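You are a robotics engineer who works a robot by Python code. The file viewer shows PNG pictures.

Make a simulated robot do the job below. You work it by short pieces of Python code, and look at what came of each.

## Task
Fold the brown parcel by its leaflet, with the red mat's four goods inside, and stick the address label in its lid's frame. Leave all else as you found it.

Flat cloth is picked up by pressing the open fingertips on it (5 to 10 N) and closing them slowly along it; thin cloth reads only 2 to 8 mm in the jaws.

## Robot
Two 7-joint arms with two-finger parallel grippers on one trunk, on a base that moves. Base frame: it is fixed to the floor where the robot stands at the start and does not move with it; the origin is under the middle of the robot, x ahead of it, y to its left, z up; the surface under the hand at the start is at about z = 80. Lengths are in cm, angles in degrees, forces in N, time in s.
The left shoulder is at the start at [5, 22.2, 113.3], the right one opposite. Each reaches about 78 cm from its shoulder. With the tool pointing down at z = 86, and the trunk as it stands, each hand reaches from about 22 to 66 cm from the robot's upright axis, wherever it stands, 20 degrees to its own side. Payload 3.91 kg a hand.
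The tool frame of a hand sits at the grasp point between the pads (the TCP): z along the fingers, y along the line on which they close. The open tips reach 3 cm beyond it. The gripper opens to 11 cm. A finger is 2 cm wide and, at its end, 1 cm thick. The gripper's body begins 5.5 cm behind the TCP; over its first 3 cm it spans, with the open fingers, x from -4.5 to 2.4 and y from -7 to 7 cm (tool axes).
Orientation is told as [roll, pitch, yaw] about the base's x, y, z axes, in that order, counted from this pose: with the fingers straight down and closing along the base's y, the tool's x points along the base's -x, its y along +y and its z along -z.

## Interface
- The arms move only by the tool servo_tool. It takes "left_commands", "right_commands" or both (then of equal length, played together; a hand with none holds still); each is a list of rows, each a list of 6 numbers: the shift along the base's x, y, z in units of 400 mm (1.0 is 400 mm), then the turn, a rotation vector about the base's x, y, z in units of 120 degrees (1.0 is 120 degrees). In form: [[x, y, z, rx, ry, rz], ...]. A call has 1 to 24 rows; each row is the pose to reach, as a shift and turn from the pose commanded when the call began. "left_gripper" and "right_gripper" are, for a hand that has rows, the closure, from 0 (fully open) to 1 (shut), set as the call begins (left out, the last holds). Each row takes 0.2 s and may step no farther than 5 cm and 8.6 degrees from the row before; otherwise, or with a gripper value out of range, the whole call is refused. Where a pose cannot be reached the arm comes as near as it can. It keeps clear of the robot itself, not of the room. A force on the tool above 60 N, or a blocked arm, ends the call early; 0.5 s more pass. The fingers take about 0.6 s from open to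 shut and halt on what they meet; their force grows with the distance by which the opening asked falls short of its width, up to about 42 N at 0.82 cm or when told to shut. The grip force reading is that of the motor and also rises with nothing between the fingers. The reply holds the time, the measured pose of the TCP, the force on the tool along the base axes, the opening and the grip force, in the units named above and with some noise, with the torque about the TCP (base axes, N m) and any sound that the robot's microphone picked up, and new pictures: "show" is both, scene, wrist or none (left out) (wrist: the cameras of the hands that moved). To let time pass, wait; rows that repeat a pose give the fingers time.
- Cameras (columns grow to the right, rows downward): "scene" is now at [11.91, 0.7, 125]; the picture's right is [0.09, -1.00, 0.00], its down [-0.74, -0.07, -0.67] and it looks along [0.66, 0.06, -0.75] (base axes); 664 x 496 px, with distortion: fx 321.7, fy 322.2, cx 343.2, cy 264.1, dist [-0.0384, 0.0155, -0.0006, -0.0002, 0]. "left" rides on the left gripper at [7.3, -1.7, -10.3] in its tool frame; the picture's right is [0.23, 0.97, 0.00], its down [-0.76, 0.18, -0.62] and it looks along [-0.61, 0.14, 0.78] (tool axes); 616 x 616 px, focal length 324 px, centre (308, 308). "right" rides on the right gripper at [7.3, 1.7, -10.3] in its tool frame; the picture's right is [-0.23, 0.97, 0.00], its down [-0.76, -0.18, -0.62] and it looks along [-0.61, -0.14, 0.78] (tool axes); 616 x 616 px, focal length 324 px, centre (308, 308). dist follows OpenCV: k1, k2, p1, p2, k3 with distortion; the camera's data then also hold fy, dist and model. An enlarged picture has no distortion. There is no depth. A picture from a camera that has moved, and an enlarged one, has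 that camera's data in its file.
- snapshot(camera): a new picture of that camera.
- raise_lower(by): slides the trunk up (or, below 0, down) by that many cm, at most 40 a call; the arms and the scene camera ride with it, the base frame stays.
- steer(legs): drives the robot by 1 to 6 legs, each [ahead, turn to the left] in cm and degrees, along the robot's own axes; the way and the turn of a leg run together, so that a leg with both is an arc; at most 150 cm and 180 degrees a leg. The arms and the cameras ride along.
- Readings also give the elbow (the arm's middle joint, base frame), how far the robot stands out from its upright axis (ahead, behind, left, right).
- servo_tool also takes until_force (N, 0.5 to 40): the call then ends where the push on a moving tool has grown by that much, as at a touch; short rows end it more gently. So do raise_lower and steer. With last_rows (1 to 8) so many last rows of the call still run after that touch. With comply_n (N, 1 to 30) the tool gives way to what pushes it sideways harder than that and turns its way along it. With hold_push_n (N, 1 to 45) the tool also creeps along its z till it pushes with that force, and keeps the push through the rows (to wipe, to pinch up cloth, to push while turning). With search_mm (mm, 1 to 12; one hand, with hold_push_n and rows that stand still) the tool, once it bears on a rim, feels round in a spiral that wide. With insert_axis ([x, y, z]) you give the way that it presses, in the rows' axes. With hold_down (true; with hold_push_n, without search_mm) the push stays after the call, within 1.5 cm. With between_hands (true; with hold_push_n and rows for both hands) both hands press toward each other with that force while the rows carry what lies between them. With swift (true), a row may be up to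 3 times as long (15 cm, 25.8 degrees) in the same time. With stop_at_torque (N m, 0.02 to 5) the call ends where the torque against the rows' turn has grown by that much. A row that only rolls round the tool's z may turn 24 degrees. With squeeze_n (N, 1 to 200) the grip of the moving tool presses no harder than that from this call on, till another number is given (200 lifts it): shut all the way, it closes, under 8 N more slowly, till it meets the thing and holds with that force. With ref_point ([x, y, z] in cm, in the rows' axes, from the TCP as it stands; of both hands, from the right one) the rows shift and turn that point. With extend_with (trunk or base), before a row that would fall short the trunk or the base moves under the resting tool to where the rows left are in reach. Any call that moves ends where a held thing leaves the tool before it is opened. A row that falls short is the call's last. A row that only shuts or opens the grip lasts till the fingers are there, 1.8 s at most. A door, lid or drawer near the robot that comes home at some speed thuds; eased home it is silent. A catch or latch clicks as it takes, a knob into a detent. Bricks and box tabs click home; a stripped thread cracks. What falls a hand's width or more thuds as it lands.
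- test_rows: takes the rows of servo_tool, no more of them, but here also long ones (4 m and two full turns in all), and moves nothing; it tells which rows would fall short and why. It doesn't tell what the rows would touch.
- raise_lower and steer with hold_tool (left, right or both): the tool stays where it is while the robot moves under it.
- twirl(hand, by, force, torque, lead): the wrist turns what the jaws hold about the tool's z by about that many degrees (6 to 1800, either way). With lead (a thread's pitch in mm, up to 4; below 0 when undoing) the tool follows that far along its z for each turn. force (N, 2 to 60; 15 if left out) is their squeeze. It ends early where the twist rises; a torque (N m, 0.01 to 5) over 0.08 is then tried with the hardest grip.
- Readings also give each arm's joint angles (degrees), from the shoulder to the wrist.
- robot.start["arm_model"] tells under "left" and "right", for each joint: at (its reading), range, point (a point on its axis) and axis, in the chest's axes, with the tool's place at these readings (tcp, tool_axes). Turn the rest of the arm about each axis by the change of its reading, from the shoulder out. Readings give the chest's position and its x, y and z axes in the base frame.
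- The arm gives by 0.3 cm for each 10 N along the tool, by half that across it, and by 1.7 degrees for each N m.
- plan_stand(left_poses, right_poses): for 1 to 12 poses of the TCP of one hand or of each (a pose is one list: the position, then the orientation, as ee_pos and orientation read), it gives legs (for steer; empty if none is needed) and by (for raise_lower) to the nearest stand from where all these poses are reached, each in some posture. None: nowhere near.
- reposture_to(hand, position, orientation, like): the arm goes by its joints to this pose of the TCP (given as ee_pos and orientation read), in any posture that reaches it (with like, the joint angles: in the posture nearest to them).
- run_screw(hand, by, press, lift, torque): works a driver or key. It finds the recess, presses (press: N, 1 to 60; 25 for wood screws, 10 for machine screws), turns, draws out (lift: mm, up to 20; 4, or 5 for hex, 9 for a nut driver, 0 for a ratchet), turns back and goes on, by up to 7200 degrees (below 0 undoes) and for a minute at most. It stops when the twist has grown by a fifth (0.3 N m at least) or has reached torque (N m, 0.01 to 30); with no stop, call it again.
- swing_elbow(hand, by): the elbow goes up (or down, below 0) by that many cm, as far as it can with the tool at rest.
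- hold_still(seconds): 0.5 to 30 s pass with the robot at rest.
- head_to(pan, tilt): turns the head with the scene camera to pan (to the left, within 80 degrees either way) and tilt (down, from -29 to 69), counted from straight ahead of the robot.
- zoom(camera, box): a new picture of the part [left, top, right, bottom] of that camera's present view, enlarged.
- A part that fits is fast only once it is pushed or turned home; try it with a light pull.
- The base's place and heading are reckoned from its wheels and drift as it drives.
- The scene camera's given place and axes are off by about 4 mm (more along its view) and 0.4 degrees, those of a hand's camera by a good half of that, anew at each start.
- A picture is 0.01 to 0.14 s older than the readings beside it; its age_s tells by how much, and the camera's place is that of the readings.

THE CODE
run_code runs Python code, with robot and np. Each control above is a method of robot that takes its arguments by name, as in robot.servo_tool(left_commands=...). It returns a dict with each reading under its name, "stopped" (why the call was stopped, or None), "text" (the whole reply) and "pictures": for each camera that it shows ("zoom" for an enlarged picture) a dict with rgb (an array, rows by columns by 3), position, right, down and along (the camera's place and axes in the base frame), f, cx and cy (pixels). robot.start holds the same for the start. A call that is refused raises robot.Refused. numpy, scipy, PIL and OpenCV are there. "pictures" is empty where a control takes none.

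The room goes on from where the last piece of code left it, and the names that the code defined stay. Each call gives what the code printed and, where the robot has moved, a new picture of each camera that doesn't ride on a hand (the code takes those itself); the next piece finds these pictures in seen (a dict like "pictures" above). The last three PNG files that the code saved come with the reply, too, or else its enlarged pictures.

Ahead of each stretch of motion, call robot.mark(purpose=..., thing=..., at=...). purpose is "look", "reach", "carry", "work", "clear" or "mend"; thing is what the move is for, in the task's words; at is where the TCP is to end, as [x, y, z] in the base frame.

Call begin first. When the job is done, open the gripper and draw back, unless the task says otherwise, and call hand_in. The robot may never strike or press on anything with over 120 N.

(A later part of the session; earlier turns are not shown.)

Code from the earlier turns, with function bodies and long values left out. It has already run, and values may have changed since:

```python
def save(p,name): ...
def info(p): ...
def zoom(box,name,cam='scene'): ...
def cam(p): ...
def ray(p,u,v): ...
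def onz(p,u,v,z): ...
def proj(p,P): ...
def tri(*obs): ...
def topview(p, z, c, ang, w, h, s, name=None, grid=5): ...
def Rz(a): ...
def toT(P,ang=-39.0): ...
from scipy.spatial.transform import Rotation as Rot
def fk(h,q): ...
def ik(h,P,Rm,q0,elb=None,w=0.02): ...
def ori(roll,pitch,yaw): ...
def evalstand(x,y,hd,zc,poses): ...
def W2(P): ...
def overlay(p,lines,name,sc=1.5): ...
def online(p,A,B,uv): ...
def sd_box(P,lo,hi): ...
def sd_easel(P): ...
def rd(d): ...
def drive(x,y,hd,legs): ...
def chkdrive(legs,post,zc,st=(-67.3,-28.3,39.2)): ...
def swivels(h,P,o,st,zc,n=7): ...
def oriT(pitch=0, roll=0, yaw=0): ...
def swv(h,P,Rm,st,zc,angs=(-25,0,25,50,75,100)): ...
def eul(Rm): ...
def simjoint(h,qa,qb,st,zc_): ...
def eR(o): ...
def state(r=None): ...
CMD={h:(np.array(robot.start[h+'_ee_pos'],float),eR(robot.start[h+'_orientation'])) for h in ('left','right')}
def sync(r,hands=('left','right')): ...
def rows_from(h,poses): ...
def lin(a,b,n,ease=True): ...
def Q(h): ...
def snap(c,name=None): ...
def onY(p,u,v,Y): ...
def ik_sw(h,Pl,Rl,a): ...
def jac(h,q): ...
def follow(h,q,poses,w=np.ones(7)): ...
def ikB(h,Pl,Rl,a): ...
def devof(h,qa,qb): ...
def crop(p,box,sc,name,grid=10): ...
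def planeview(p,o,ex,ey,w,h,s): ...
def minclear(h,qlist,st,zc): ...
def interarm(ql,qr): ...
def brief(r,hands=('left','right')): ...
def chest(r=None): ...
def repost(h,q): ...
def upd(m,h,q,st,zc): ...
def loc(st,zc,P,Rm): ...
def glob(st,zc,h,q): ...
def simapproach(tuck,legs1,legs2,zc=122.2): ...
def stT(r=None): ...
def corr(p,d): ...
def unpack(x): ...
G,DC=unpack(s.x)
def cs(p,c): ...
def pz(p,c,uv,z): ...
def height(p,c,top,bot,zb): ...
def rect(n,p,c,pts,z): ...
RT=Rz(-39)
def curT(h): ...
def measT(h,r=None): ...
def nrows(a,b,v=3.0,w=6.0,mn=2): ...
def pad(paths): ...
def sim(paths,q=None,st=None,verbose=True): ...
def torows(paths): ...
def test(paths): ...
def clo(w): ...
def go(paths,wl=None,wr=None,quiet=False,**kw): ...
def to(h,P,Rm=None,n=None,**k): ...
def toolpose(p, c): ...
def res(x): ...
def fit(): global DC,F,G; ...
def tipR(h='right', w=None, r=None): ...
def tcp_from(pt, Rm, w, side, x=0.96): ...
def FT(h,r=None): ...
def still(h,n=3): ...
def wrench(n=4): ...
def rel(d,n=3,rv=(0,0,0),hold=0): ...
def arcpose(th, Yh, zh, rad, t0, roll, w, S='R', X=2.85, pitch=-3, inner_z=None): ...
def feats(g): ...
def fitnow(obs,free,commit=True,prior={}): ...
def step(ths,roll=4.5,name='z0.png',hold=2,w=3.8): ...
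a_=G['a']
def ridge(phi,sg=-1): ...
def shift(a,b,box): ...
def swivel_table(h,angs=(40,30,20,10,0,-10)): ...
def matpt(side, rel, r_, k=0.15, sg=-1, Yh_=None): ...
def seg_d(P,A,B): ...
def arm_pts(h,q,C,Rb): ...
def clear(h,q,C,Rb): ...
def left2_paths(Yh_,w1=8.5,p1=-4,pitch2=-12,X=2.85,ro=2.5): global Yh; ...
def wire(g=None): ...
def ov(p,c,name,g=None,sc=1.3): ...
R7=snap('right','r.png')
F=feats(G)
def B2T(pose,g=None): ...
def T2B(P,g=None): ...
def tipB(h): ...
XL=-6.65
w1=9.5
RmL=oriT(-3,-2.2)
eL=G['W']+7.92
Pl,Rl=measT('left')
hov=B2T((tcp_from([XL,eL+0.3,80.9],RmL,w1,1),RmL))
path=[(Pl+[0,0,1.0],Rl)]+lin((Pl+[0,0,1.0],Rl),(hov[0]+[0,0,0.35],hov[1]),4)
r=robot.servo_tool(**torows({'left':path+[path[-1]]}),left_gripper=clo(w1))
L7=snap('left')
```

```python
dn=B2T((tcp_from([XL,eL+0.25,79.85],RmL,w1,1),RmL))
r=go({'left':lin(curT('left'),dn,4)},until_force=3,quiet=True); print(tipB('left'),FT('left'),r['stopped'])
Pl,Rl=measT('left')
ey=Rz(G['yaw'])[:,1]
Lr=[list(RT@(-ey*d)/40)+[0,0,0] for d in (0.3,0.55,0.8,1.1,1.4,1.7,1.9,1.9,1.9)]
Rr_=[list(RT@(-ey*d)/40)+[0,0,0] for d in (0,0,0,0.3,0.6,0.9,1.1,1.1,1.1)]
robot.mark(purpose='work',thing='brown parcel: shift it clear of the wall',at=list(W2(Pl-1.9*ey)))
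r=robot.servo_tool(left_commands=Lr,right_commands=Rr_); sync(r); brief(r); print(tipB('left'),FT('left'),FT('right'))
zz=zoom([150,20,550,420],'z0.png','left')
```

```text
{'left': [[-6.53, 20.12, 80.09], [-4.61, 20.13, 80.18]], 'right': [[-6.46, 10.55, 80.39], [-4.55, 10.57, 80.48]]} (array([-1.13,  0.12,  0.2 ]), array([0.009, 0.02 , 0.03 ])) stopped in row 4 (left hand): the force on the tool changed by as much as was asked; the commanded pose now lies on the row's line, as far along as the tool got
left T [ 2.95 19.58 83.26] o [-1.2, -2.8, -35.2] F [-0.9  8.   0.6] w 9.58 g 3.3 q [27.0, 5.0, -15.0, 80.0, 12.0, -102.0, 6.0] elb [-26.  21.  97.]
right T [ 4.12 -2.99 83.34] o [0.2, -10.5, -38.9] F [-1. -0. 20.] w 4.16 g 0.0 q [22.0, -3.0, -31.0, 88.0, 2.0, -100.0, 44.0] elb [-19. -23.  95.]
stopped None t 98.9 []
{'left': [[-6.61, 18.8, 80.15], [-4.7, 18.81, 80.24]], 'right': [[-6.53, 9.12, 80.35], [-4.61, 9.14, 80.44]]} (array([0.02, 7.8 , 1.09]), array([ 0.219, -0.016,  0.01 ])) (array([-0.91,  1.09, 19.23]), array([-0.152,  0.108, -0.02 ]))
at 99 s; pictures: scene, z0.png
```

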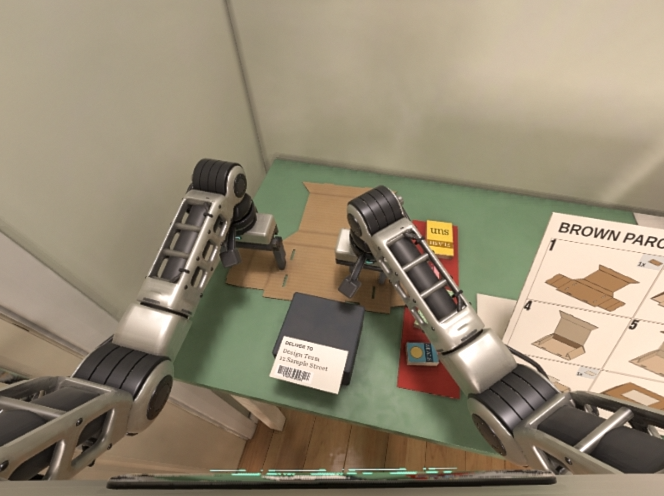

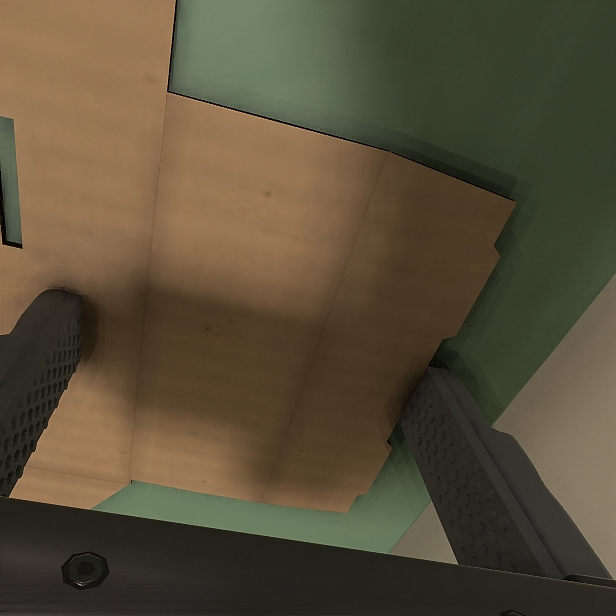

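```python
cmdL=B2T((tcp_from([XL,eL+0.25-1.9,80.09],RmL,w1,1),RmL)); CMD['left']=(W2(cmdL[0]),RT@cmdL[1])
r=robot.servo_tool(right_commands=[[0]*6]*3,hold_push_n=22,hold_down=True); sync(r,('right',)); print(FT('right'),FT('left'))
G['y0']-=1
fitnow([('l',zz,dict(nearL=(169,93),ecnL=(387,153),tipnL=(516,202),tr4L=(495,246),tt4L=(500,256),tt3L=(456,337),tr3L=(442,340),tr2L=(386,442),tipfL=(350,512),farL=(131,481),s3oL=(22,248)))],['x0','y0','yaw'])
print(tipB('left'),'cmd tip',T2B(cmdL[0]+cmdL[1]@[0.96,w1/2+0.05,2.97]).round(2))
tb=np.array(tipB('left')['left'][0]); ct=T2B(cmdL[0]+cmdL[1]@[0.96,w1/2+0.05,2.97])
YhL=tb[1]-7.9; print('hinge by touch',YhL,'cmd radius',ct[1]-YhL)
th=np.r_[np.linspace(0,33,10),np.linspace(37,74,10)]
lift=[B2T(arcpose(t,YhL,80.18,rd_,0.1,2.2,w1,S='L',X=ct[0],pitch=-3-3*max(0,t-40)/34)[0]) for t,rd_ in zip(th,np.interp(th,[0,35,76],[7.30,7.36,7.66]))]
q,m,ia=sim({'left':lift}); ok=test({'left':lift})
robot.mark(purpose='work',thing='brown parcel: raise the left flap',at=list(W2(lift[-1][0])))
if ok and m['lhandle']>0.5:
    r=go({'left':lift[:10]},quiet=True); print(tipB('left'),FT('left'),r['left_grasp_force'])
    if r['left_grasp_force']>1.5:
        r=go({'left':lift[10:]+[lift[-1]]}); print(tipB('left'),FT('left'),FT('right'))
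    zz=zoom([150,20,550,420],'z0.png','left')
```

```text
(array([-1.09, -0.27, 21.51]), array([-0.163,  0.138,  0.02 ])) (array([-0.42,  8.35,  0.84]), array([0.223, 0.026, 0.04 ]))
{'x0': (9.69, 0.02), 'y0': (4.84, 0.02), 'yaw': (4.09, 0.08)} rms 1.81
{'left': [[-6.44, 19.97, 80.14], [-4.53, 19.96, 80.23]], 'right': [[-6.51, 10.29, 80.34], [-4.59, 10.28, 80.43]]} cmd tip [-6.5  19.46 80.09]
hinge by touch 12.069999999999999 cmd radius 7.393964116126265
sim {'lhandle': 1.5} inter 2.8 err 0.0 {'left': ([29.0, -1.0, -18.0, 91.0, 10.0, -113.0, 13.0], [-25.0, 18.0, 97.0])}
every row is in reach
{'left': [[-6.38, 18.26, 84.05], [-4.46, 18.27, 84.16]], 'right': [[-6.35, 8.68, 84.42], [-4.43, 8.69, 84.53]]} (array([ 0.21,  0.69, -0.3 ]), array([-0.005,  0.022, -0.02 ])) 0.1
at 102 s; pictures: scene, z0.png
```

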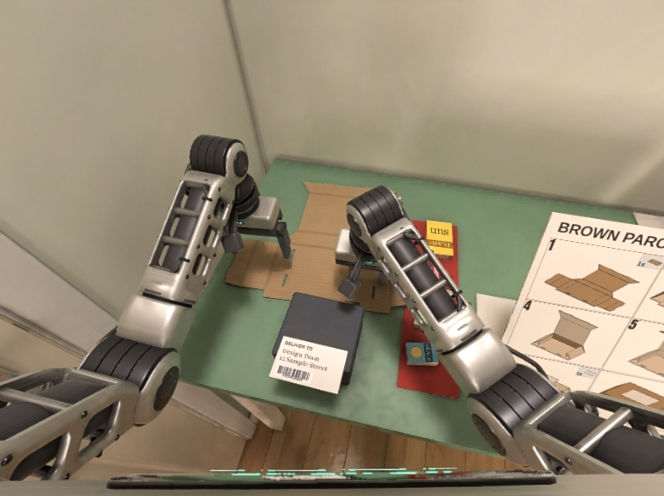

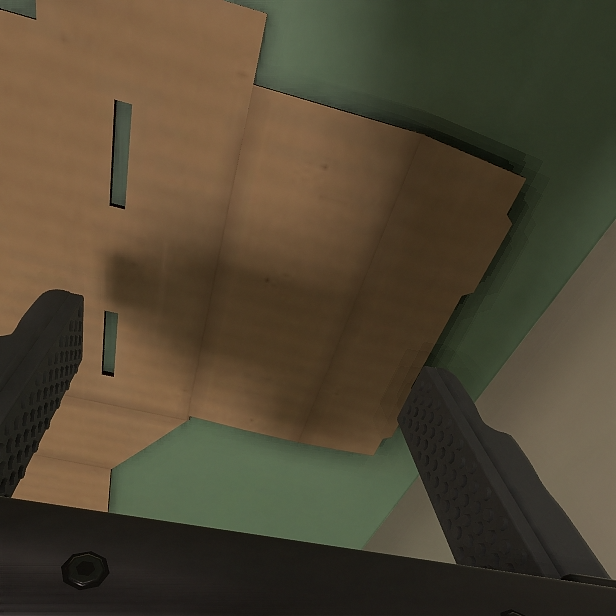

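```python
fitnow([('l',zz,dict(frontL=(266,14),nearL=(254,85),ecnL=(417,133),tipnL=(526,180),tr4L=(507,213),tt4L=(511,222),tt3L=(472,293),tr3L=(461,296),tipfL=(374,455),ecfL=(298,441),farL=(189,417),lidL=(110,469),s4iL=(114,100),s4oL=(131,103),s3oL=(125,209),s3iL=(109,206),s2iL=(104,311),s2oL=(118,312),s1oL=(113,377),s1iL=(101,375)))],['x0','y0','yaw','tL1','tL2'])
print(FT('right'),measT('right')[0])
```

```text
{'x0': (9.76, 0.02), 'y0': (4.73, 0.01), 'yaw': (4.31, 0.07), 'tL1': (4.18, 0.72), 'tL2': (1.83, 1.92)} rms 1.27
(array([-1.32,  0.99, 23.2 ]), array([-0.137,  0.121,  0.   ])) [ 4.12061074 -3.00691988 83.34      ]
at 102 s; pictures: none, as the robot has not moved
```

```python
robot.mark(purpose='mend',thing='brown parcel, left flap',at=list(W2(B2T((tcp_from([XL,20.3,80.15],RmL,w1,1),RmL))[0])))
XL=-6.5
def LP(y,z,pitch=-3,roll=-1.5,w=None,X=None,side=1):
    Rm=oriT(pitch,roll); return B2T((tcp_from([XL if X is None else X,y,z],Rm,w1 if w is None else w,side),Rm))
p1=[LP(19.5,83.2),LP(20.3,82.0),LP(20.35,81.0,roll=-2.2),LP(20.3,80.2,roll=-2.2),LP(20.25,80.17,roll=-2.2),LP(19.9,80.17,roll=-2.2),LP(19.55,80.2,roll=-2.2)]
p2=[LP(19.48,80.7),LP(19.38,81.3),LP(19.22,81.9),LP(19.0,82.5),LP(18.7,83.1),LP(18.3,83.7)]
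p3=[LP(17.7,84.3,-4),LP(17.0,84.8,-6),LP(16.2,85.2,-8),LP(15.4,85.5,-10),LP(14.7,85.7,-11.5),LP(14.35,85.72,-12,-1)]
q,m,ia=sim({'left':p1+p2+p3}); ok=test({'left':p1+p2+p3})
r=go({'left':p1+[p1[-1]]},quiet=True); print(tipB('left'),FT('left'),r['left_grasp_force']); zoom([150,20,550,420],'z0.png','left')
robot.mark(purpose='work',thing='brown parcel: raise the left flap',at=list(W2(p3[-1][0])))
r=go({'left':p2},quiet=True); print(tipB('left'),FT('left'),r['left_grasp_force']); zz=zoom([150,20,550,420],'z1.png','left')
```

```text
sim {'lwall': 4.3, 'lhandle': 1.1} inter 2.0 err 0.0 {'left': ([24.0, 1.0, -20.0, 95.0, 8.0, -106.0, 13.0], [-27.0, 18.0, 96.0])}
every row is in reach
{'left': [[-6.43, 19.96, 80.03], [-4.52, 19.96, 80.13]], 'right': [[-6.4, 10.3, 80.28], [-4.47, 10.3, 80.38]]} (array([-0.5 ,  8.09,  1.3 ]), array([ 0.234, -0.003, -0.04 ])) 4.3
{'left': [[-6.4, 18.92, 83.77], [-4.48, 18.94, 83.87]], 'right': [[-6.36, 9.23, 83.82], [-4.44, 9.24, 83.92]]} (array([-1.21,  9.44,  3.1 ]), array([ 0.399,  0.079, -0.02 ])) 4.6
at 105 s; pictures: scene, z0.png, z1.png
```

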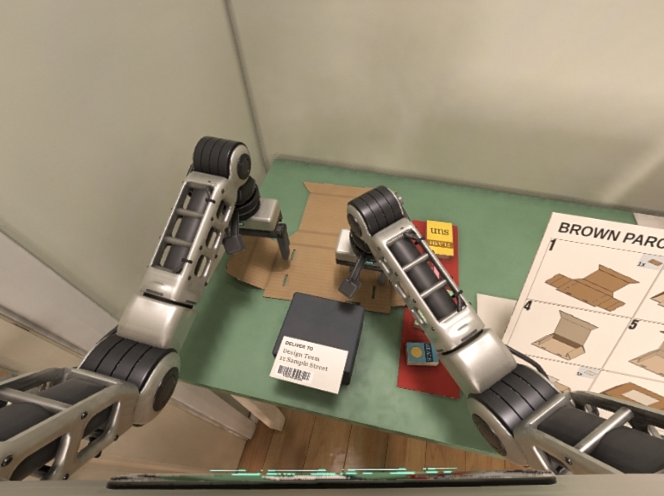

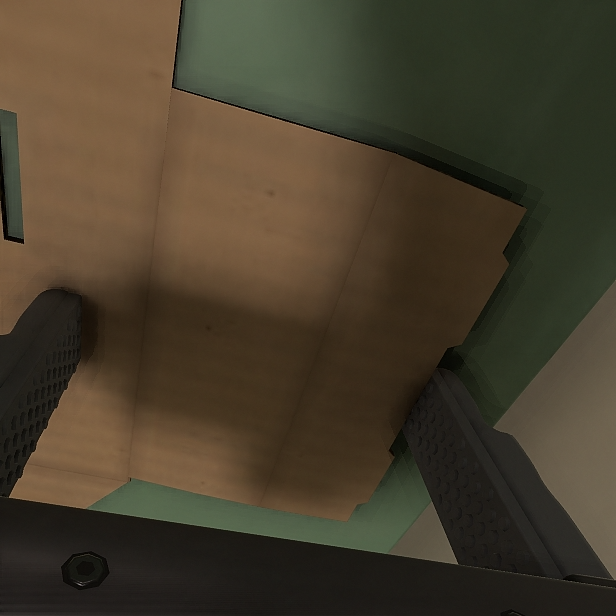

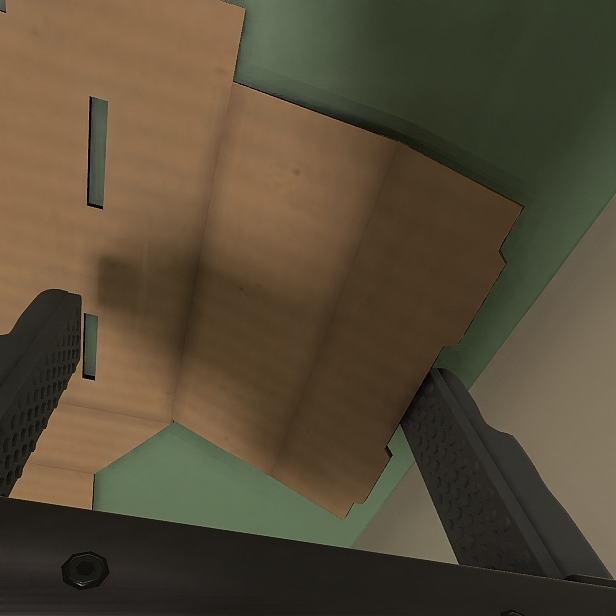

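```python
p3=[LP(17.85,84.45,-4),LP(17.15,85.15,-5.5),LP(16.35,85.65,-7.5),LP(15.5,85.9,-9.5),LP(14.8,85.85,-11),LP(14.35,85.72,-12,-1)]
r=go({'left':p3+[p3[-1]]},quiet=True); print(tipB('left'),FT('left'),r['left_grasp_force']); zz=zoom([150,20,550,420],'z1.png','left')
```

```text
{'left': [[-6.43, 14.36, 85.76], [-4.56, 14.37, 86.17]], 'right': [[-6.4, 4.77, 85.85], [-4.52, 4.78, 86.25]]} (array([-0.64,  2.06,  0.7 ]), array([ 0.077, -0.015, -0.01 ])) 0.9
at 107 s; pictures: scene, z1.png
```

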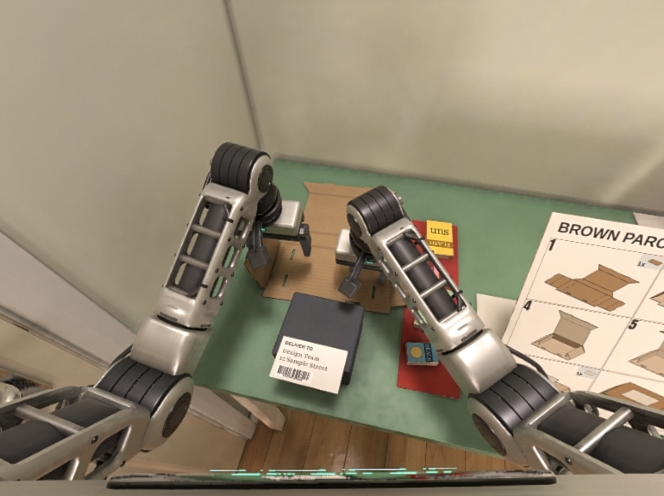

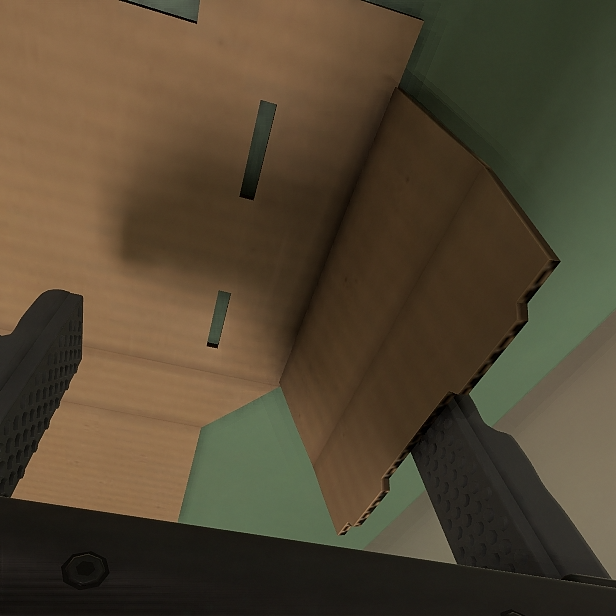

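```python
fitnow([('l',zz,dict(frontL=(423,21),nearL=(396,90),ecnL=(484,168),tipnL=(552,261),tipnLO=(560,262),tipfL=(338,536),ecfL=(314,468),farL=(279,384),lidL=(201,428),s4iL=(260,100),s4oL=(277,104),s3oL=(253,200),s3iL=(239,197),s2iL=(219,291),s2oL=(231,292),s1oL=(218,349),s1iL=(207,347)))],['x0','y0','yaw','tL1','tL2'])
print(tipB('left'))
robot.mark(purpose='reach',thing='brown parcel, left end panel',at=list(W2(LP(14.25,85.72,-12,0,w=0.3)[0])))
r=go({'left':[LP(14.7,85.72,-12,-0.7,w=6.2)]},wl=6.2,quiet=True)
r=go({'left':[LP(14.7,85.72,-12,-0.3,w=3.0)]},wl=3.0,quiet=True)
pin=LP(14.22,85.72,-12,0,w=0.2)
r=go({'left':[pin]*5},wl=0,squeeze_n=30); print(tipB('left'),FT('left'))
zz=zoom([150,20,550,420],'z1.png','left')
```

```text
{'x0': (9.54, 0.02), 'y0': (4.8, 0.02), 'yaw': (3.8, 0.08), 'tL1': (71.0, 0.32), 'tL2': (5.52, 0.74)} rms 1.68
{'left': [[-6.34, 14.22, 85.76], [-4.46, 14.24, 86.17]], 'right': [[-6.22, 4.63, 85.85], [-4.34, 4.65, 86.25]]}
left T [ 2.49 18.35 88.75] o [-0.2, -12.0, -35.0] F [ 0.9 -0.9  0. ] w 0.2 g 37.6 q [24.0, 5.0, -16.0, 96.0, 11.0, -105.0, 9.0] elb [-28.  21.  96.]
stopped None t 109.6 []
{'left': [[-6.46, 14.11, 85.64], [-4.58, 14.12, 86.04]], 'right': [[-6.46, 13.81, 85.65], [-4.58, 13.82, 86.05]]} (array([0.12, 0.47, 0.39]), array([-0.215, -0.084, -0.02 ]))
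at 110 s; pictures: scene, z1.png
```

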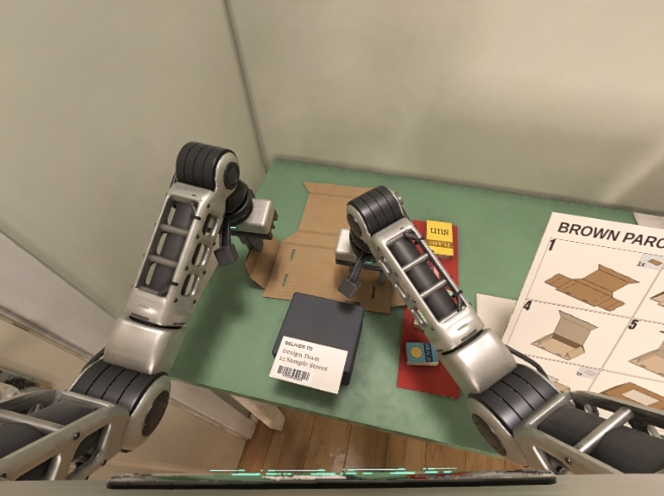

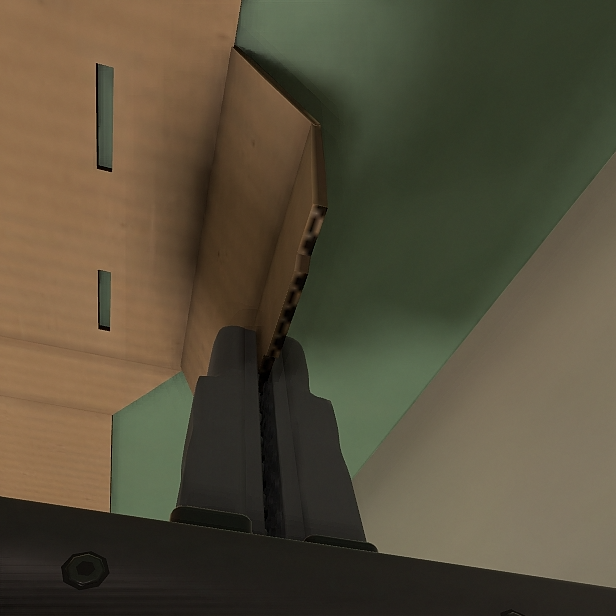

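```python
fitnow([('l',zz,dict(nearL=(232,48),ecnL=(311,126),tipnL=(314,206),tipnLO=(327,209),farL=(181,372),lidL=(113,415),s4iL=(96,63),s4oL=(114,66),s3oL=(112,172),s3iL=(97,170),s2iL=(98,270),s2oL=(111,271),s1oL=(110,331),s1iL=(98,330)))],['x0','y0','yaw','tL1','tL2'])
Yh=G['W']; zh=80.2
Pc,Rc=curT('left'); Pc=T2B(Pc); Rc=Rz(G['yaw']).T@Rc
phi0=(np.degrees(np.arccos((Pc[1]-Yh)/a_))+G['tL1'])/2; off=Pc-ridge(phi0,1); print(phi0,off)
path=[]
for t in np.linspace(0,1,11)[1:]:
    Rx=Rot.from_euler('x',24*t,degrees=True).as_matrix(); path.append(B2T((ridge(phi0+(8-phi0)*t,1)+Rx@off,Rx@Rc)))
relp=lin(path[-1],LP(Yh+4.95,84.7,-12,0,w=4.2),6)
q,m,ia=sim({'left':path+relp}); ok=test({'left':path+relp})
robot.mark(purpose='work',thing='brown parcel: fold the left end panel (leaflet step 2)',at=list(W2(path[-1][0])))
if ok and m['lhandle']>0.5:
    r=go({'left':path+[path[-1]]}); print(FT('left')); zoom([150,20,550,420],'z0.png','left')
    r=go({'left':[path[-1]]+relp},wl=4.2,squeeze_n=200); print(tipB('left'),FT('left'))
    zz=zoom([150,20,550,420],'z1.png','left')
```

```text
{'x0': (9.72, 0.02), 'y0': (4.81, 0.02), 'yaw': (3.8, 0.1), 'tL1': (64.08, 0.33), 'tL2': (25.33, 0.71)} rms 1.63
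64.09856701734532 [-6.35895570e+00 -1.03044377e-03  4.38253912e+00]
sim {'lwall': 4.6, 'lhandle': 0.9, 'lblock': 4.5} inter 4.3 err 0.0 {'left': ([24.0, 7.0, -16.0, 95.0, 11.0, -103.0, 8.0], [-28.0, 21.0, 96.0])}
every row is in reach
left T [ 2.46 19.17 84.91] o [24.6, -11.0, -40.0] F [-0.7 -1.   3.5] w 0.2 g 25.8 q [24.0, 6.0, -32.0, 88.0, -9.0, -102.0, 15.0] elb [-28.  20.  96.]
stopped None t 112.0 []
(array([-0.74, -0.99,  3.5 ]), array([-0.082,  0.101, -0.02 ]))
left T [ 2.55 19.23 87.64] o [0.3, -12.1, -35.1] F [0.6 0.5 0. ] w 4.18 g 0.2 q [23.0, 6.0, -16.0, 94.0, 11.0, -103.0, 8.0] elb [-28.  21.  96.]
stopped None t 114.5 []
{'left': [[-6.52, 17.02, 84.55], [-4.64, 17.02, 84.95]], 'right': [[-6.51, 12.74, 84.52], [-4.63, 12.74, 84.93]]} (array([0.62, 0.5 , 0.  ]), array([ 0.041, -0.018,  0.01 ]))
at 115 s; pictures: scene, z0.png, z1.png
```

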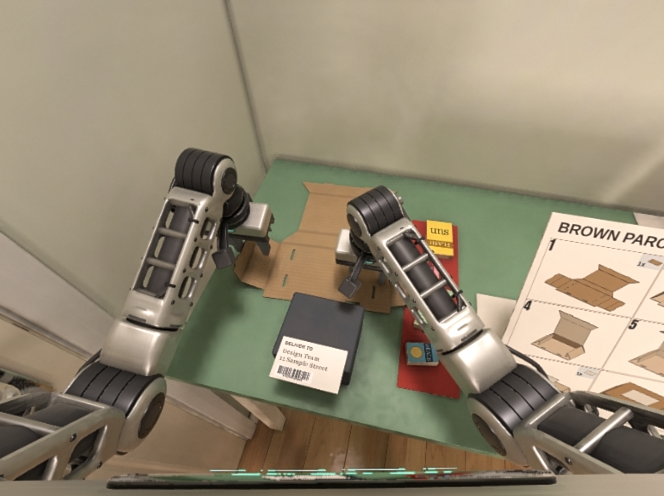

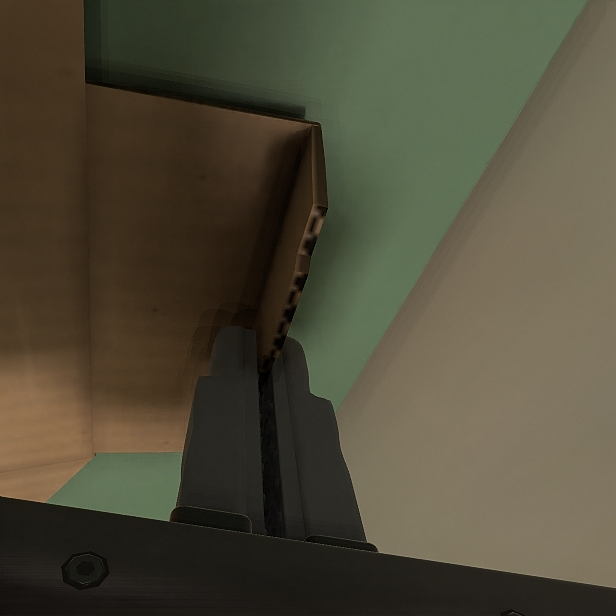

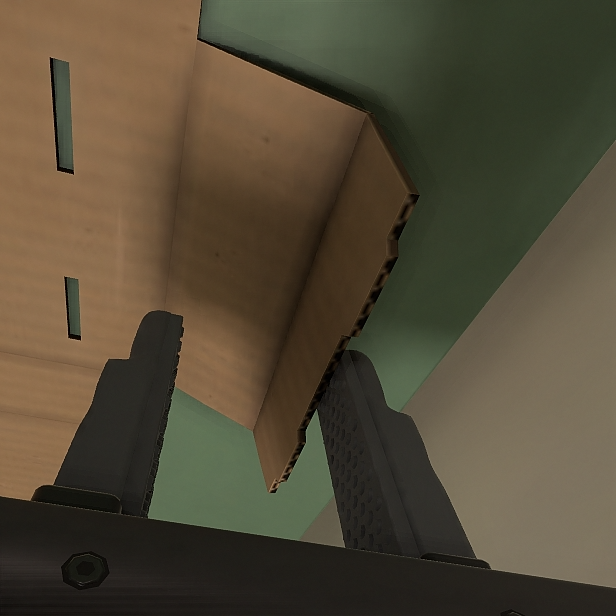

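```python
fitnow([('l',zz,dict(nearL=(197,41),ecnL=(366,114),tipnL=(409,194),tipnLO=(420,196),ecfL=(252,430),tipfL=(270,493),s4iL=(50,58),s4oL=(68,61),s3oL=(74,175),s3iL=(57,172),s2iL=(64,277),s2oL=(78,278),s1oL=(81,340),s1iL=(68,338)))],['x0','y0','yaw','tL1','tL2'])
seq=[(32,56),(36,66),(39,76),(39,88),(37,100),(34,112),(31,124),(27,136),(23,148)]
path=[LP(Yh+4.75,85.05,-12,0,w=4.2)]+[LP(*matpt(s_,t_,2.45,sg=1),-12,0,w=4.2) for s_,t_ in seq]
path+=[LP(*matpt(s_,t_,2.2,sg=1),-12,0,w=4.2) for s_,t_ in [(18,158),(12,167)]]+[LP(Yh+2.6,81.05,-12,0,w=4.2)]*2
q,m,ia=sim({'left':path}); ok=test({'left':path})
if ok and m['lhandle']>0.5 and 40<G['tL2']<60:
    r=go({'left':path},quiet=True); print(tipB('left'),FT('left'))
    zz=zoom([150,20,550,420],'z1.png','left')
```

```text
{'x0': (9.73, 0.02), 'y0': (4.71, 0.02), 'yaw': (3.99, 0.09), 'tL1': (27.74, 0.44), 'tL2': (48.0, 0.64)} rms 1.04
sim {'lwall': 4.9, 'lhandle': 1.1} inter 4.3 err 0.0 {'left': ([21.0, 4.0, -19.0, 90.0, 9.0, -97.0, 10.0], [-29.0, 19.0, 95.0])}
every row is in reach
{'left': [[-6.26, 14.69, 81.14], [-4.38, 14.68, 81.55]], 'right': [[-6.27, 10.34, 81.09], [-4.4, 10.33, 81.5]]} (array([1.59, 2.96, 2.3 ]), array([ 0.16 , -0.038, -0.07 ]))
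at 118 s; pictures: scene, z1.png
```

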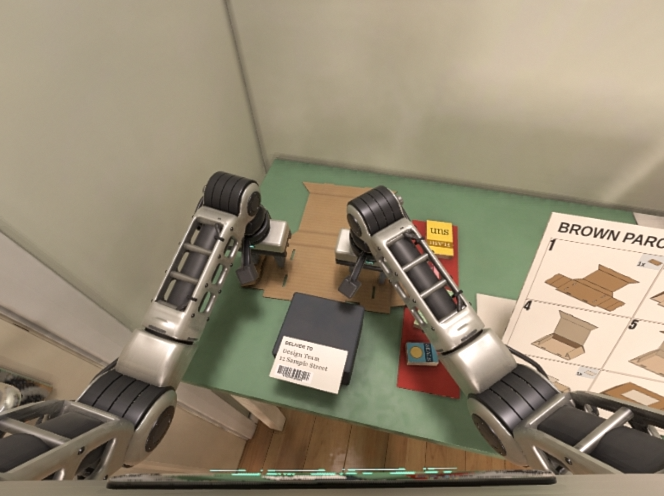

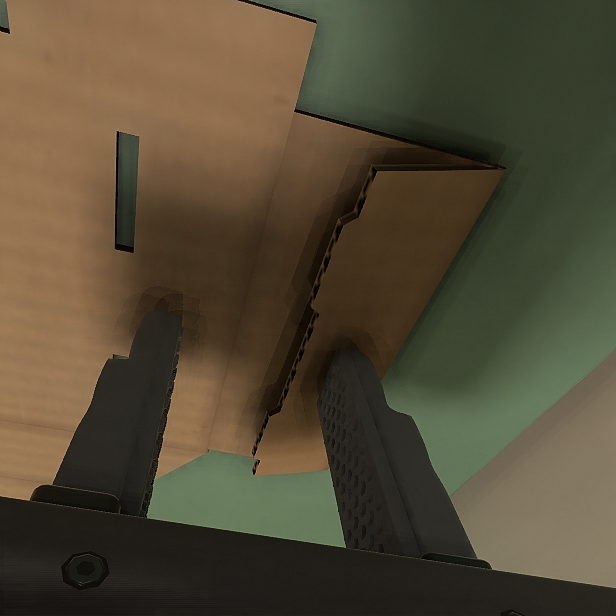

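```python
w3=5.0
def SP(u,z,w,sg=1,pitch=-12,roll=0,X=-6.5): return LP(sg*(G['W']+u),z,pitch,roll,w=w,X=X,side=sg)
def slopeu(side,h): a=np.radians(side); return h/np.tan(a)+0.15/np.sin(a)
pA=[SP(u,z,4.2) for u,z in [(2.45,82.0),(2.3,83.2),(2.7,84.3),(3.7,84.7),(4.7,84.0)]]
pB=[SP(u,z,w3) for u,z in [(4.8,82.7),(4.7,81.6),(4.35,81.5),(4.05,81.6),(3.65,82.2),(3.2,82.6),(2.55,82.7),(1.4,82.7),(0.15,82.7)]]+[SP(slopeu(s_,2.5),82.7,w3) for s_ in (105,118,127)]
q,m,ia=sim({'left':pA+pB}); ok=test({'left':pA+pB})
robot.mark(purpose='work',thing='brown parcel: fold the left side into its slots (leaflet step 3)',at=list(W2(SP(-1.3,81.7,2.2)[0])))
if ok and m['lhandle']>0.4:
    r=go({'left':pA},quiet=True); zz0=zoom([150,20,550,420],'z0.png','left')
    r=go({'left':pB+[pB[-1]]},wl=w3,quiet=True); print(tipB('left'),FT('left'),FT('right'))
    zz=zoom([150,20,550,420],'z1.png','left')
```

```text
sim {'lwall': 4.9, 'lhandle': 1.2} inter 1.2 err 0.0 {'left': ([22.0, -1.0, -23.0, 91.0, 5.0, -100.0, 15.0], [-28.0, 17.0, 95.0])}
every row is in reach
{'left': [[-6.41, 10.61, 82.5], [-4.54, 10.61, 82.9]], 'right': [[-6.4, 5.46, 82.45], [-4.53, 5.46, 82.86]]} (array([0.73, 3.55, 0.4 ]), array([ 0.098, -0.01 , -0.02 ])) (array([-0.77,  0.15, 22.8 ]), array([-0.18 ,  0.111,  0.03 ]))
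at 122 s; pictures: scene, z0.png, z1.png
```

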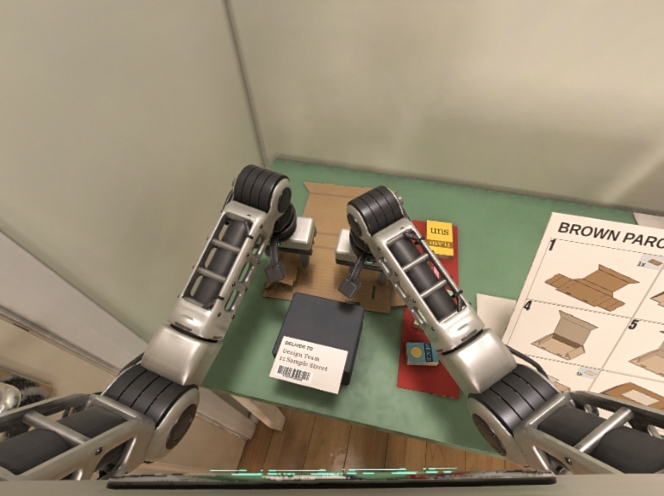

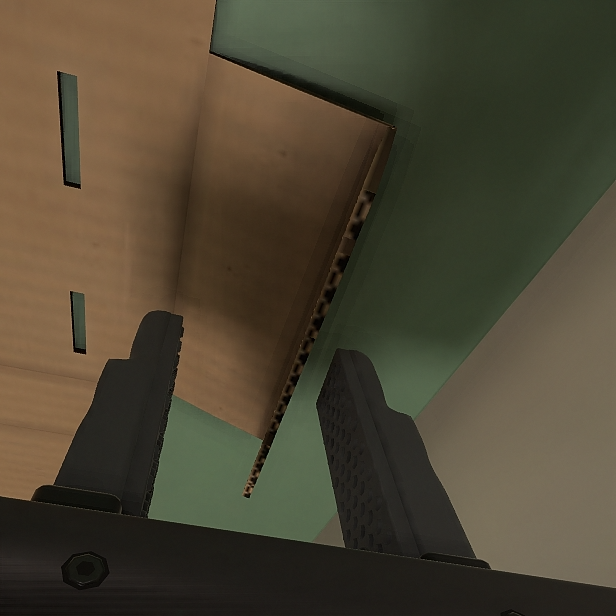

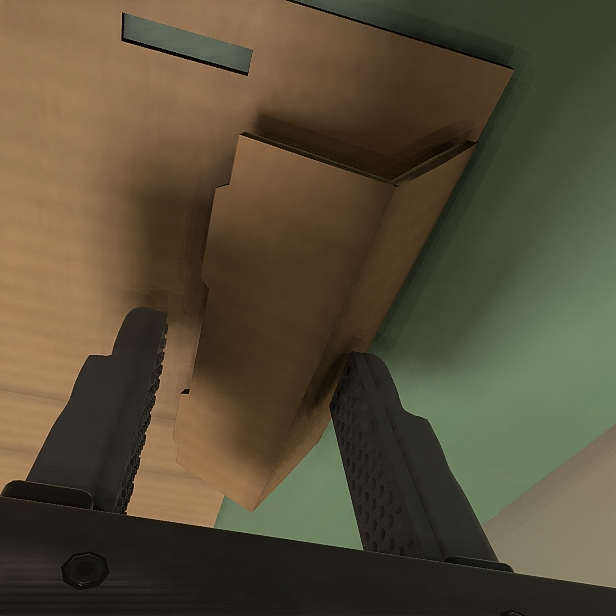

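```python
G['tL1']=122; G['tL2']=79
fitnow([('l',zz,dict(tipnLO=(240,135),rnLO=(393,186),rfLO=(252,511),tipfLO=(176,462),tr4LO=(229,184),tt4LO=(216,187),tr3LO=(207,287),tr2LO=(190,394),tt2LO=(181,394),tt1LO=(173,438),frontL=(514,69),fs21L=(123,12),fs22L=(253,48),fs12L=(249,76),fs11L=(121,41)))],['x0','y0','yaw','tL1','tL2'])
def uz(name):
    p=T2B(feats(G)[name]); return round(abs(p[1])-G['W'],2),round(p[2],2)
print({k:uz(k) for k in ('tt4LO','tipnLO','rnLO')},tipB('left'))
def wire2(S,g=None):
    F=feats(g or G); return [W2(np.array([F[k+S+'O'] for k in ch])) for ch in (['rf','tipf','tr1','tt1','tt2','tr2','tr3','tt3','tt4','tr4','tipn','rn','rf'],['ecn','ecf'])]+[W2(np.array([F[k+S] for k in ch])) for ch in (['s1i','s1o','s2o','s2i','s1i'],['s3i','s3o','s4o','s4i','s3i'],['far','near','front'],['fs11','fs12','fs22','fs21','fs11'])]
overlay(cs(zz,'l'),wire2('L'),'o1.png',1.3); zoom([230,230,350,320],'z2.png')
```

```text
{'x0': (9.54, 0.01), 'y0': (4.63, 0.02), 'yaw': (4.1, 0.08), 'tL1': (124.97, 0.16), 'tL2': (80.3, 0.35)} rms 1.09
{'tt4LO': (np.float64(-5.93), np.float64(82.72)), 'tipnLO': (np.float64(-5.65), np.float64(82.85)), 'rnLO': (np.float64(-2.77), np.float64(84.21))} {'left': [[-6.21, 10.69, 82.5], [-4.33, 10.69, 82.9]], 'right': [[-6.2, 5.55, 82.45], [-4.33, 5.55, 82.86]]}
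at 122 s; pictures: o1.png, z2.png
```

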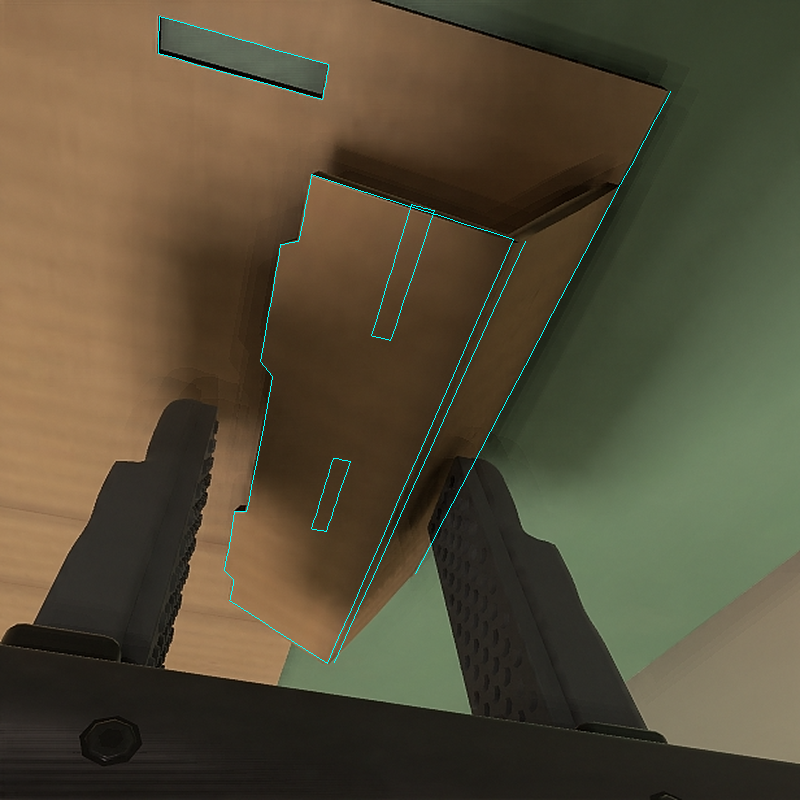

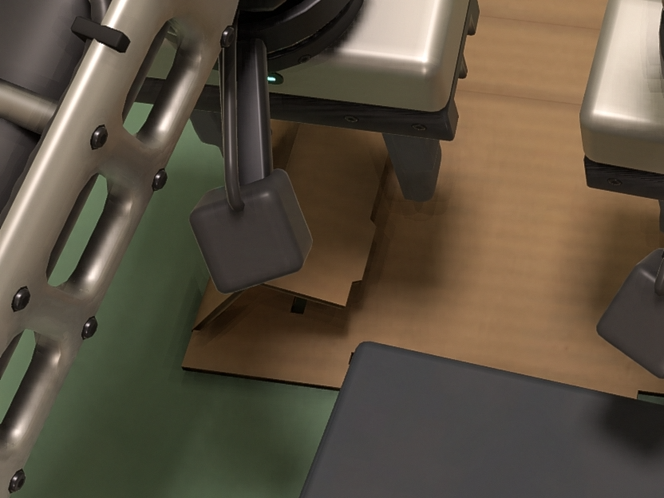

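```python
def wedge(side,rel,h):
    a=np.radians(side); b=np.radians(side+rel); ur,zr=G['a']*np.cos(a),G['a']*np.sin(a)
    p0=np.array([ur+0.15*np.sin(b),zr-0.15*np.cos(b)]); r_=(h-p0[1])/np.sin(b); ui=p0[0]+r_*np.cos(b)
    tip=(ur+3.5*np.cos(b),zr+3.5*np.sin(b))
    return slopeu(side,h),ui,r_,tip
for s_,t_,h in [(133,80,2.35),(132,90,2.3),(130,102,2.2),(128,114,2.1),(127,124,1.9),(127,131,1.7),(127,135.5,1.6),(133.5,136.5,1.5)]:
    uo,ui,r_,tip=wedge(s_,t_,h); print(s_,t_,h,'uo %.2f ui %.2f w %.2f r %.2f tip %.2f %.2f'%(uo,ui,uo-ui,r_,*tip))
def WP(s_,t_,h,sg=1,X=-6.3,du=-0.12,dz=0.15,dw=-0.2):
    uo,ui,_,_=wedge(s_,t_,h); w=uo-ui+dw
    return SP(uo+du,80.2+h+dz,w,sg=sg,X=X),w
r=go({'left':[SP(-1.9,82.72,5.0,X=-6.3),SP(-2.25,82.72,5.0,X=-6.3)]},quiet=True); print(tipB('left'),FT('left'))
r=go({'left':[SP(-2.1,82.72,3.9,X=-6.3)]},wl=3.9,quiet=True)
for s_,t_,h in [(132,90,2.3),(130,106,2.15)]:
    p,w=WP(s_,t_,h); r=go({'left':[p]},wl=w,quiet=True); print(round(w,2),tipB('left'),FT('left'),r['left_grasp_force'])
zz=zoom([150,20,550,420],'z1.png','left'); zoom([230,230,350,320],'z2.png')
```

```text
133 80 2.35 uo -1.99 ui -5.18 w 3.20 r 2.25 tip -6.15 1.54
132 90 2.3 uo -1.87 ui -4.72 w 2.85 r 1.97 tip -5.76 1.16
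130 102 2.2 uo -1.65 ui -4.33 w 2.68 r 1.91 tip -5.19 0.85
128 114 2.1 uo -1.45 ui -3.93 w 2.48 r 1.91 tip -4.55 0.63
127 124 1.9 uo -1.24 ui -3.64 w 2.40 r 2.03 tip -3.98 0.46
127 131 1.7 uo -1.09 ui -3.43 w 2.34 r 2.14 tip -3.57 0.34
127 135.5 1.6 uo -1.02 ui -3.27 w 2.26 r 2.20 tip -3.29 0.30
133.5 136.5 1.5 uo -1.22 ui -3.40 w 2.18 r 1.92 tip -3.25 -0.08
{'left': [[-6.23, 9.95, 82.62], [-4.35, 9.95, 83.02]], 'right': [[-6.22, 4.84, 82.59], [-4.35, 4.84, 82.99]]} (array([-0.34,  2.17,  1.4 ]), array([0.151, 0.02 , 0.03 ]))
2.65 {'left': [[-6.26, 10.0, 82.59], [-4.38, 9.99, 82.99]], 'right': [[-6.26, 7.25, 82.58], [-4.39, 7.25, 82.98]]} (array([0.36, 0.67, 2.2 ]), array([-0.009, -0.02 , -0.05 ])) 0.5
2.39 {'left': [[-6.27, 10.3, 82.37], [-4.4, 10.28, 82.77]], 'right': [[-6.28, 7.81, 82.36], [-4.41, 7.81, 82.77]]} (array([ 0.96, -1.03,  2.2 ]), array([-0.075,  0.029,  0.01 ])) 0.8
at 125 s; pictures: scene, z1.png, z2.png
```

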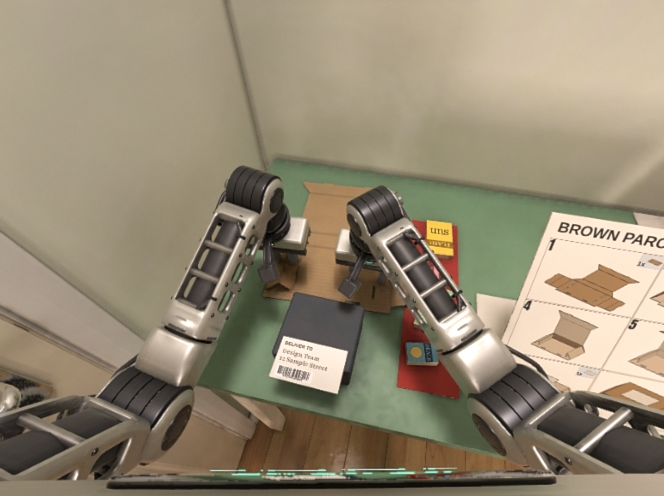

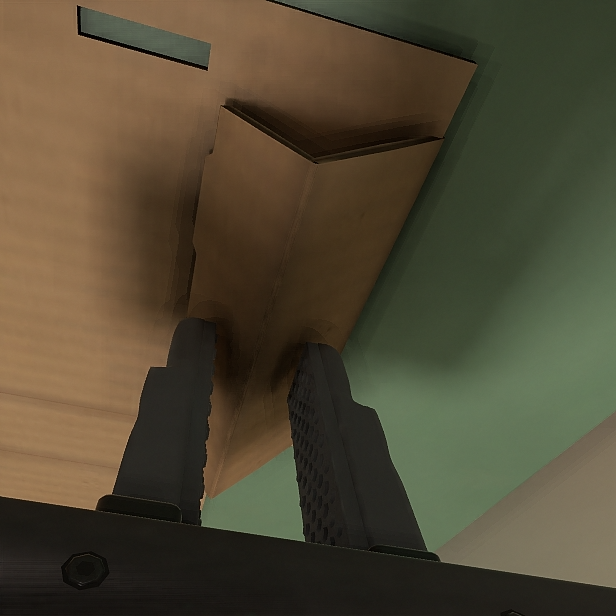

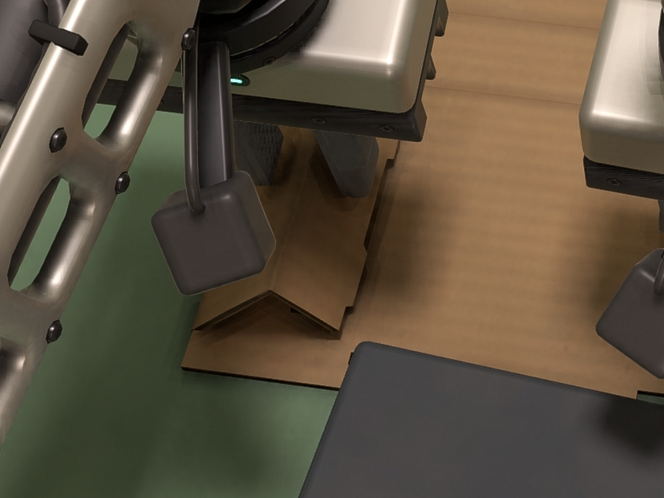

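```python
G['tL1']=130; G['tL2']=105
fitnow([('l',zz,dict(tipnLO=(220,106),rnLO=(314,163),tr4LO=(213,152),tt4LO=(207,154),frontL=(476,63),fs21L=(79,6),fs22L=(212,44),fs12L=(208,71),fs11L=(77,35)))],['x0','y0','tL1','tL2'])
print({k:uz(k) for k in ('tt4LO','tt4L','rnLO')},tipB('left'))
for s_,t_,h in [(128.5,118,2.0),(127.5,128,1.75)]:
    p,w=WP(s_,t_,h,du=-0.05,dz=0.05,dw=-0.1); r=go({'left':[p,p]},quiet=True); print(round(w,2),tipB('left'),FT('left'),r['left_grasp_force'])
zz=zoom([200,40,480,320],'z1.png','left'); zs=zoom([250,260,320,312],'z2.png')
```

```text
{'x0': (9.7, 0.01), 'y0': (4.81, 0.01), 'tL1': (133.05, 0.24), 'tL2': (100.92, 0.33)} rms 1.18
{'tt4LO': (np.float64(-5.4), np.float64(80.91)), 'tt4L': (np.float64(-5.16), np.float64(80.74)), 'rnLO': (np.float64(-3.34), np.float64(83.74))} {'left': [[-6.44, 10.13, 82.37], [-4.57, 10.12, 82.77]], 'right': [[-6.45, 7.64, 82.36], [-4.58, 7.64, 82.77]]}
2.34 {'left': [[-6.36, 10.58, 82.22], [-4.49, 10.58, 82.62]], 'right': [[-6.37, 8.08, 82.21], [-4.49, 8.08, 82.61]]} (array([-1.94, -2.21,  2.3 ]), array([-0.081,  0.037, -0.03 ])) 1.6
2.29 {'left': [[-6.24, 10.68, 81.92], [-4.36, 10.67, 82.32]], 'right': [[-6.24, 8.17, 81.91], [-4.37, 8.17, 82.31]]} (array([-0.8 , -2.19,  4.2 ]), array([-0.056,  0.006,  0.01 ])) 1.9
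at 126 s; pictures: scene, z1.png, z2.png
```

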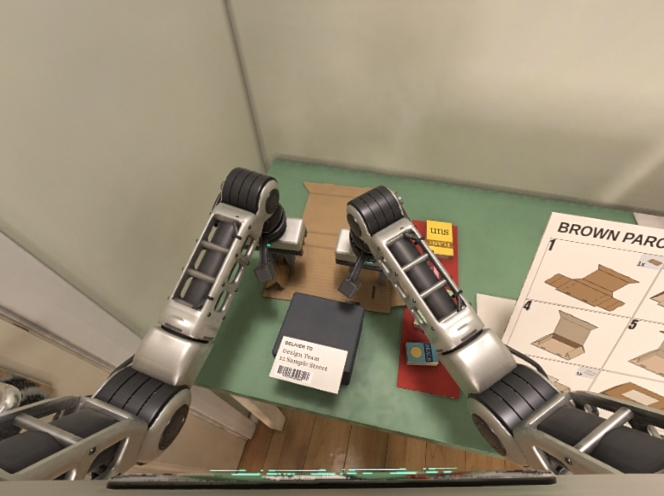

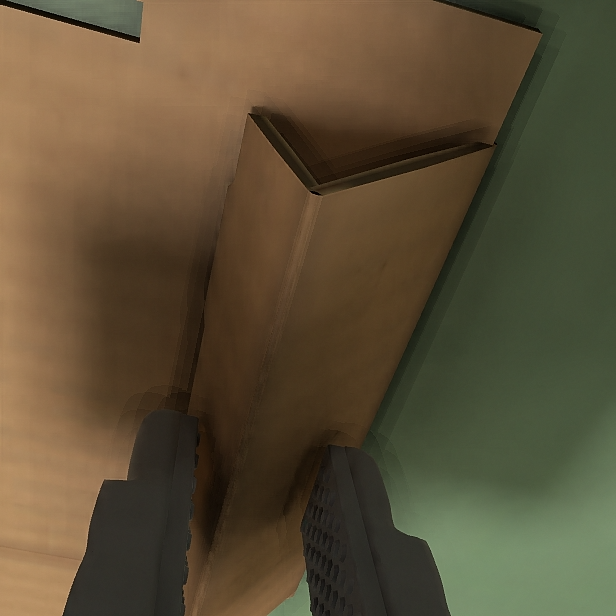

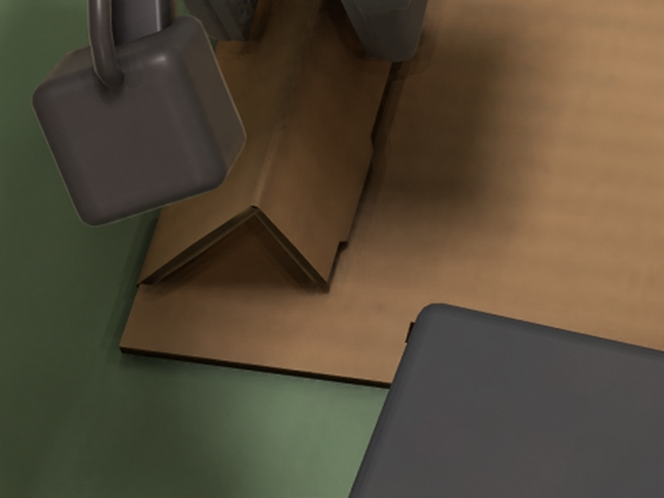

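```python
G['tL2']=118
fitnow([('l',zz,dict(tipnLO=(248,114),tipnL=(262,113),rnLO=(310,193),ecnLO=(322,195),frontL=(541,32),fs12L=(140,43),fs22L=(143,1)))],['x0','y0','tL1','tL2'])
print({k:uz(k) for k in ('tt4LO','tt4L','rnLO','s4iL','s4oL')},tipB('left'))
overlay(cs(zz,'l'),wire2('L'),'o1.png',1.3)
fitnow([('s',zs,dict(tipnLO=(329,286),rnLO=(257,207),tr4LO=(340,241),tt4LO=(349,241),frontL=(120,346)))],['x0','y0','tL1','tL2'],commit=False)
```

```text
{'x0': (9.64, 0.01), 'y0': (4.62, 0.01), 'tL1': (129.05, 0.22), 'tL2': (126.23, 0.34)} rms 2.01
{'tt4LO': (np.float64(-4.01), np.float64(80.52)), 'tt4L': (np.float64(-3.72), np.float64(80.45)), 'rnLO': (np.float64(-3.12), np.float64(83.91)), 's4iL': (np.float64(-3.62), np.float64(80.36)), 's4oL': (np.float64(-3.17), np.float64(80.36))} {'left': [[-6.17, 10.86, 81.92], [-4.28, 10.85, 82.32]], 'right': [[-6.17, 8.35, 81.91], [-4.29, 8.35, 82.31]]}
{'x0': (9.74, 0.08), 'y0': (4.67, 0.13), 'tL1': (127.94, 1.98), 'tL2': (126.73, 2.26)} rms 0.2
at 126 s; pictures: o1.png
```

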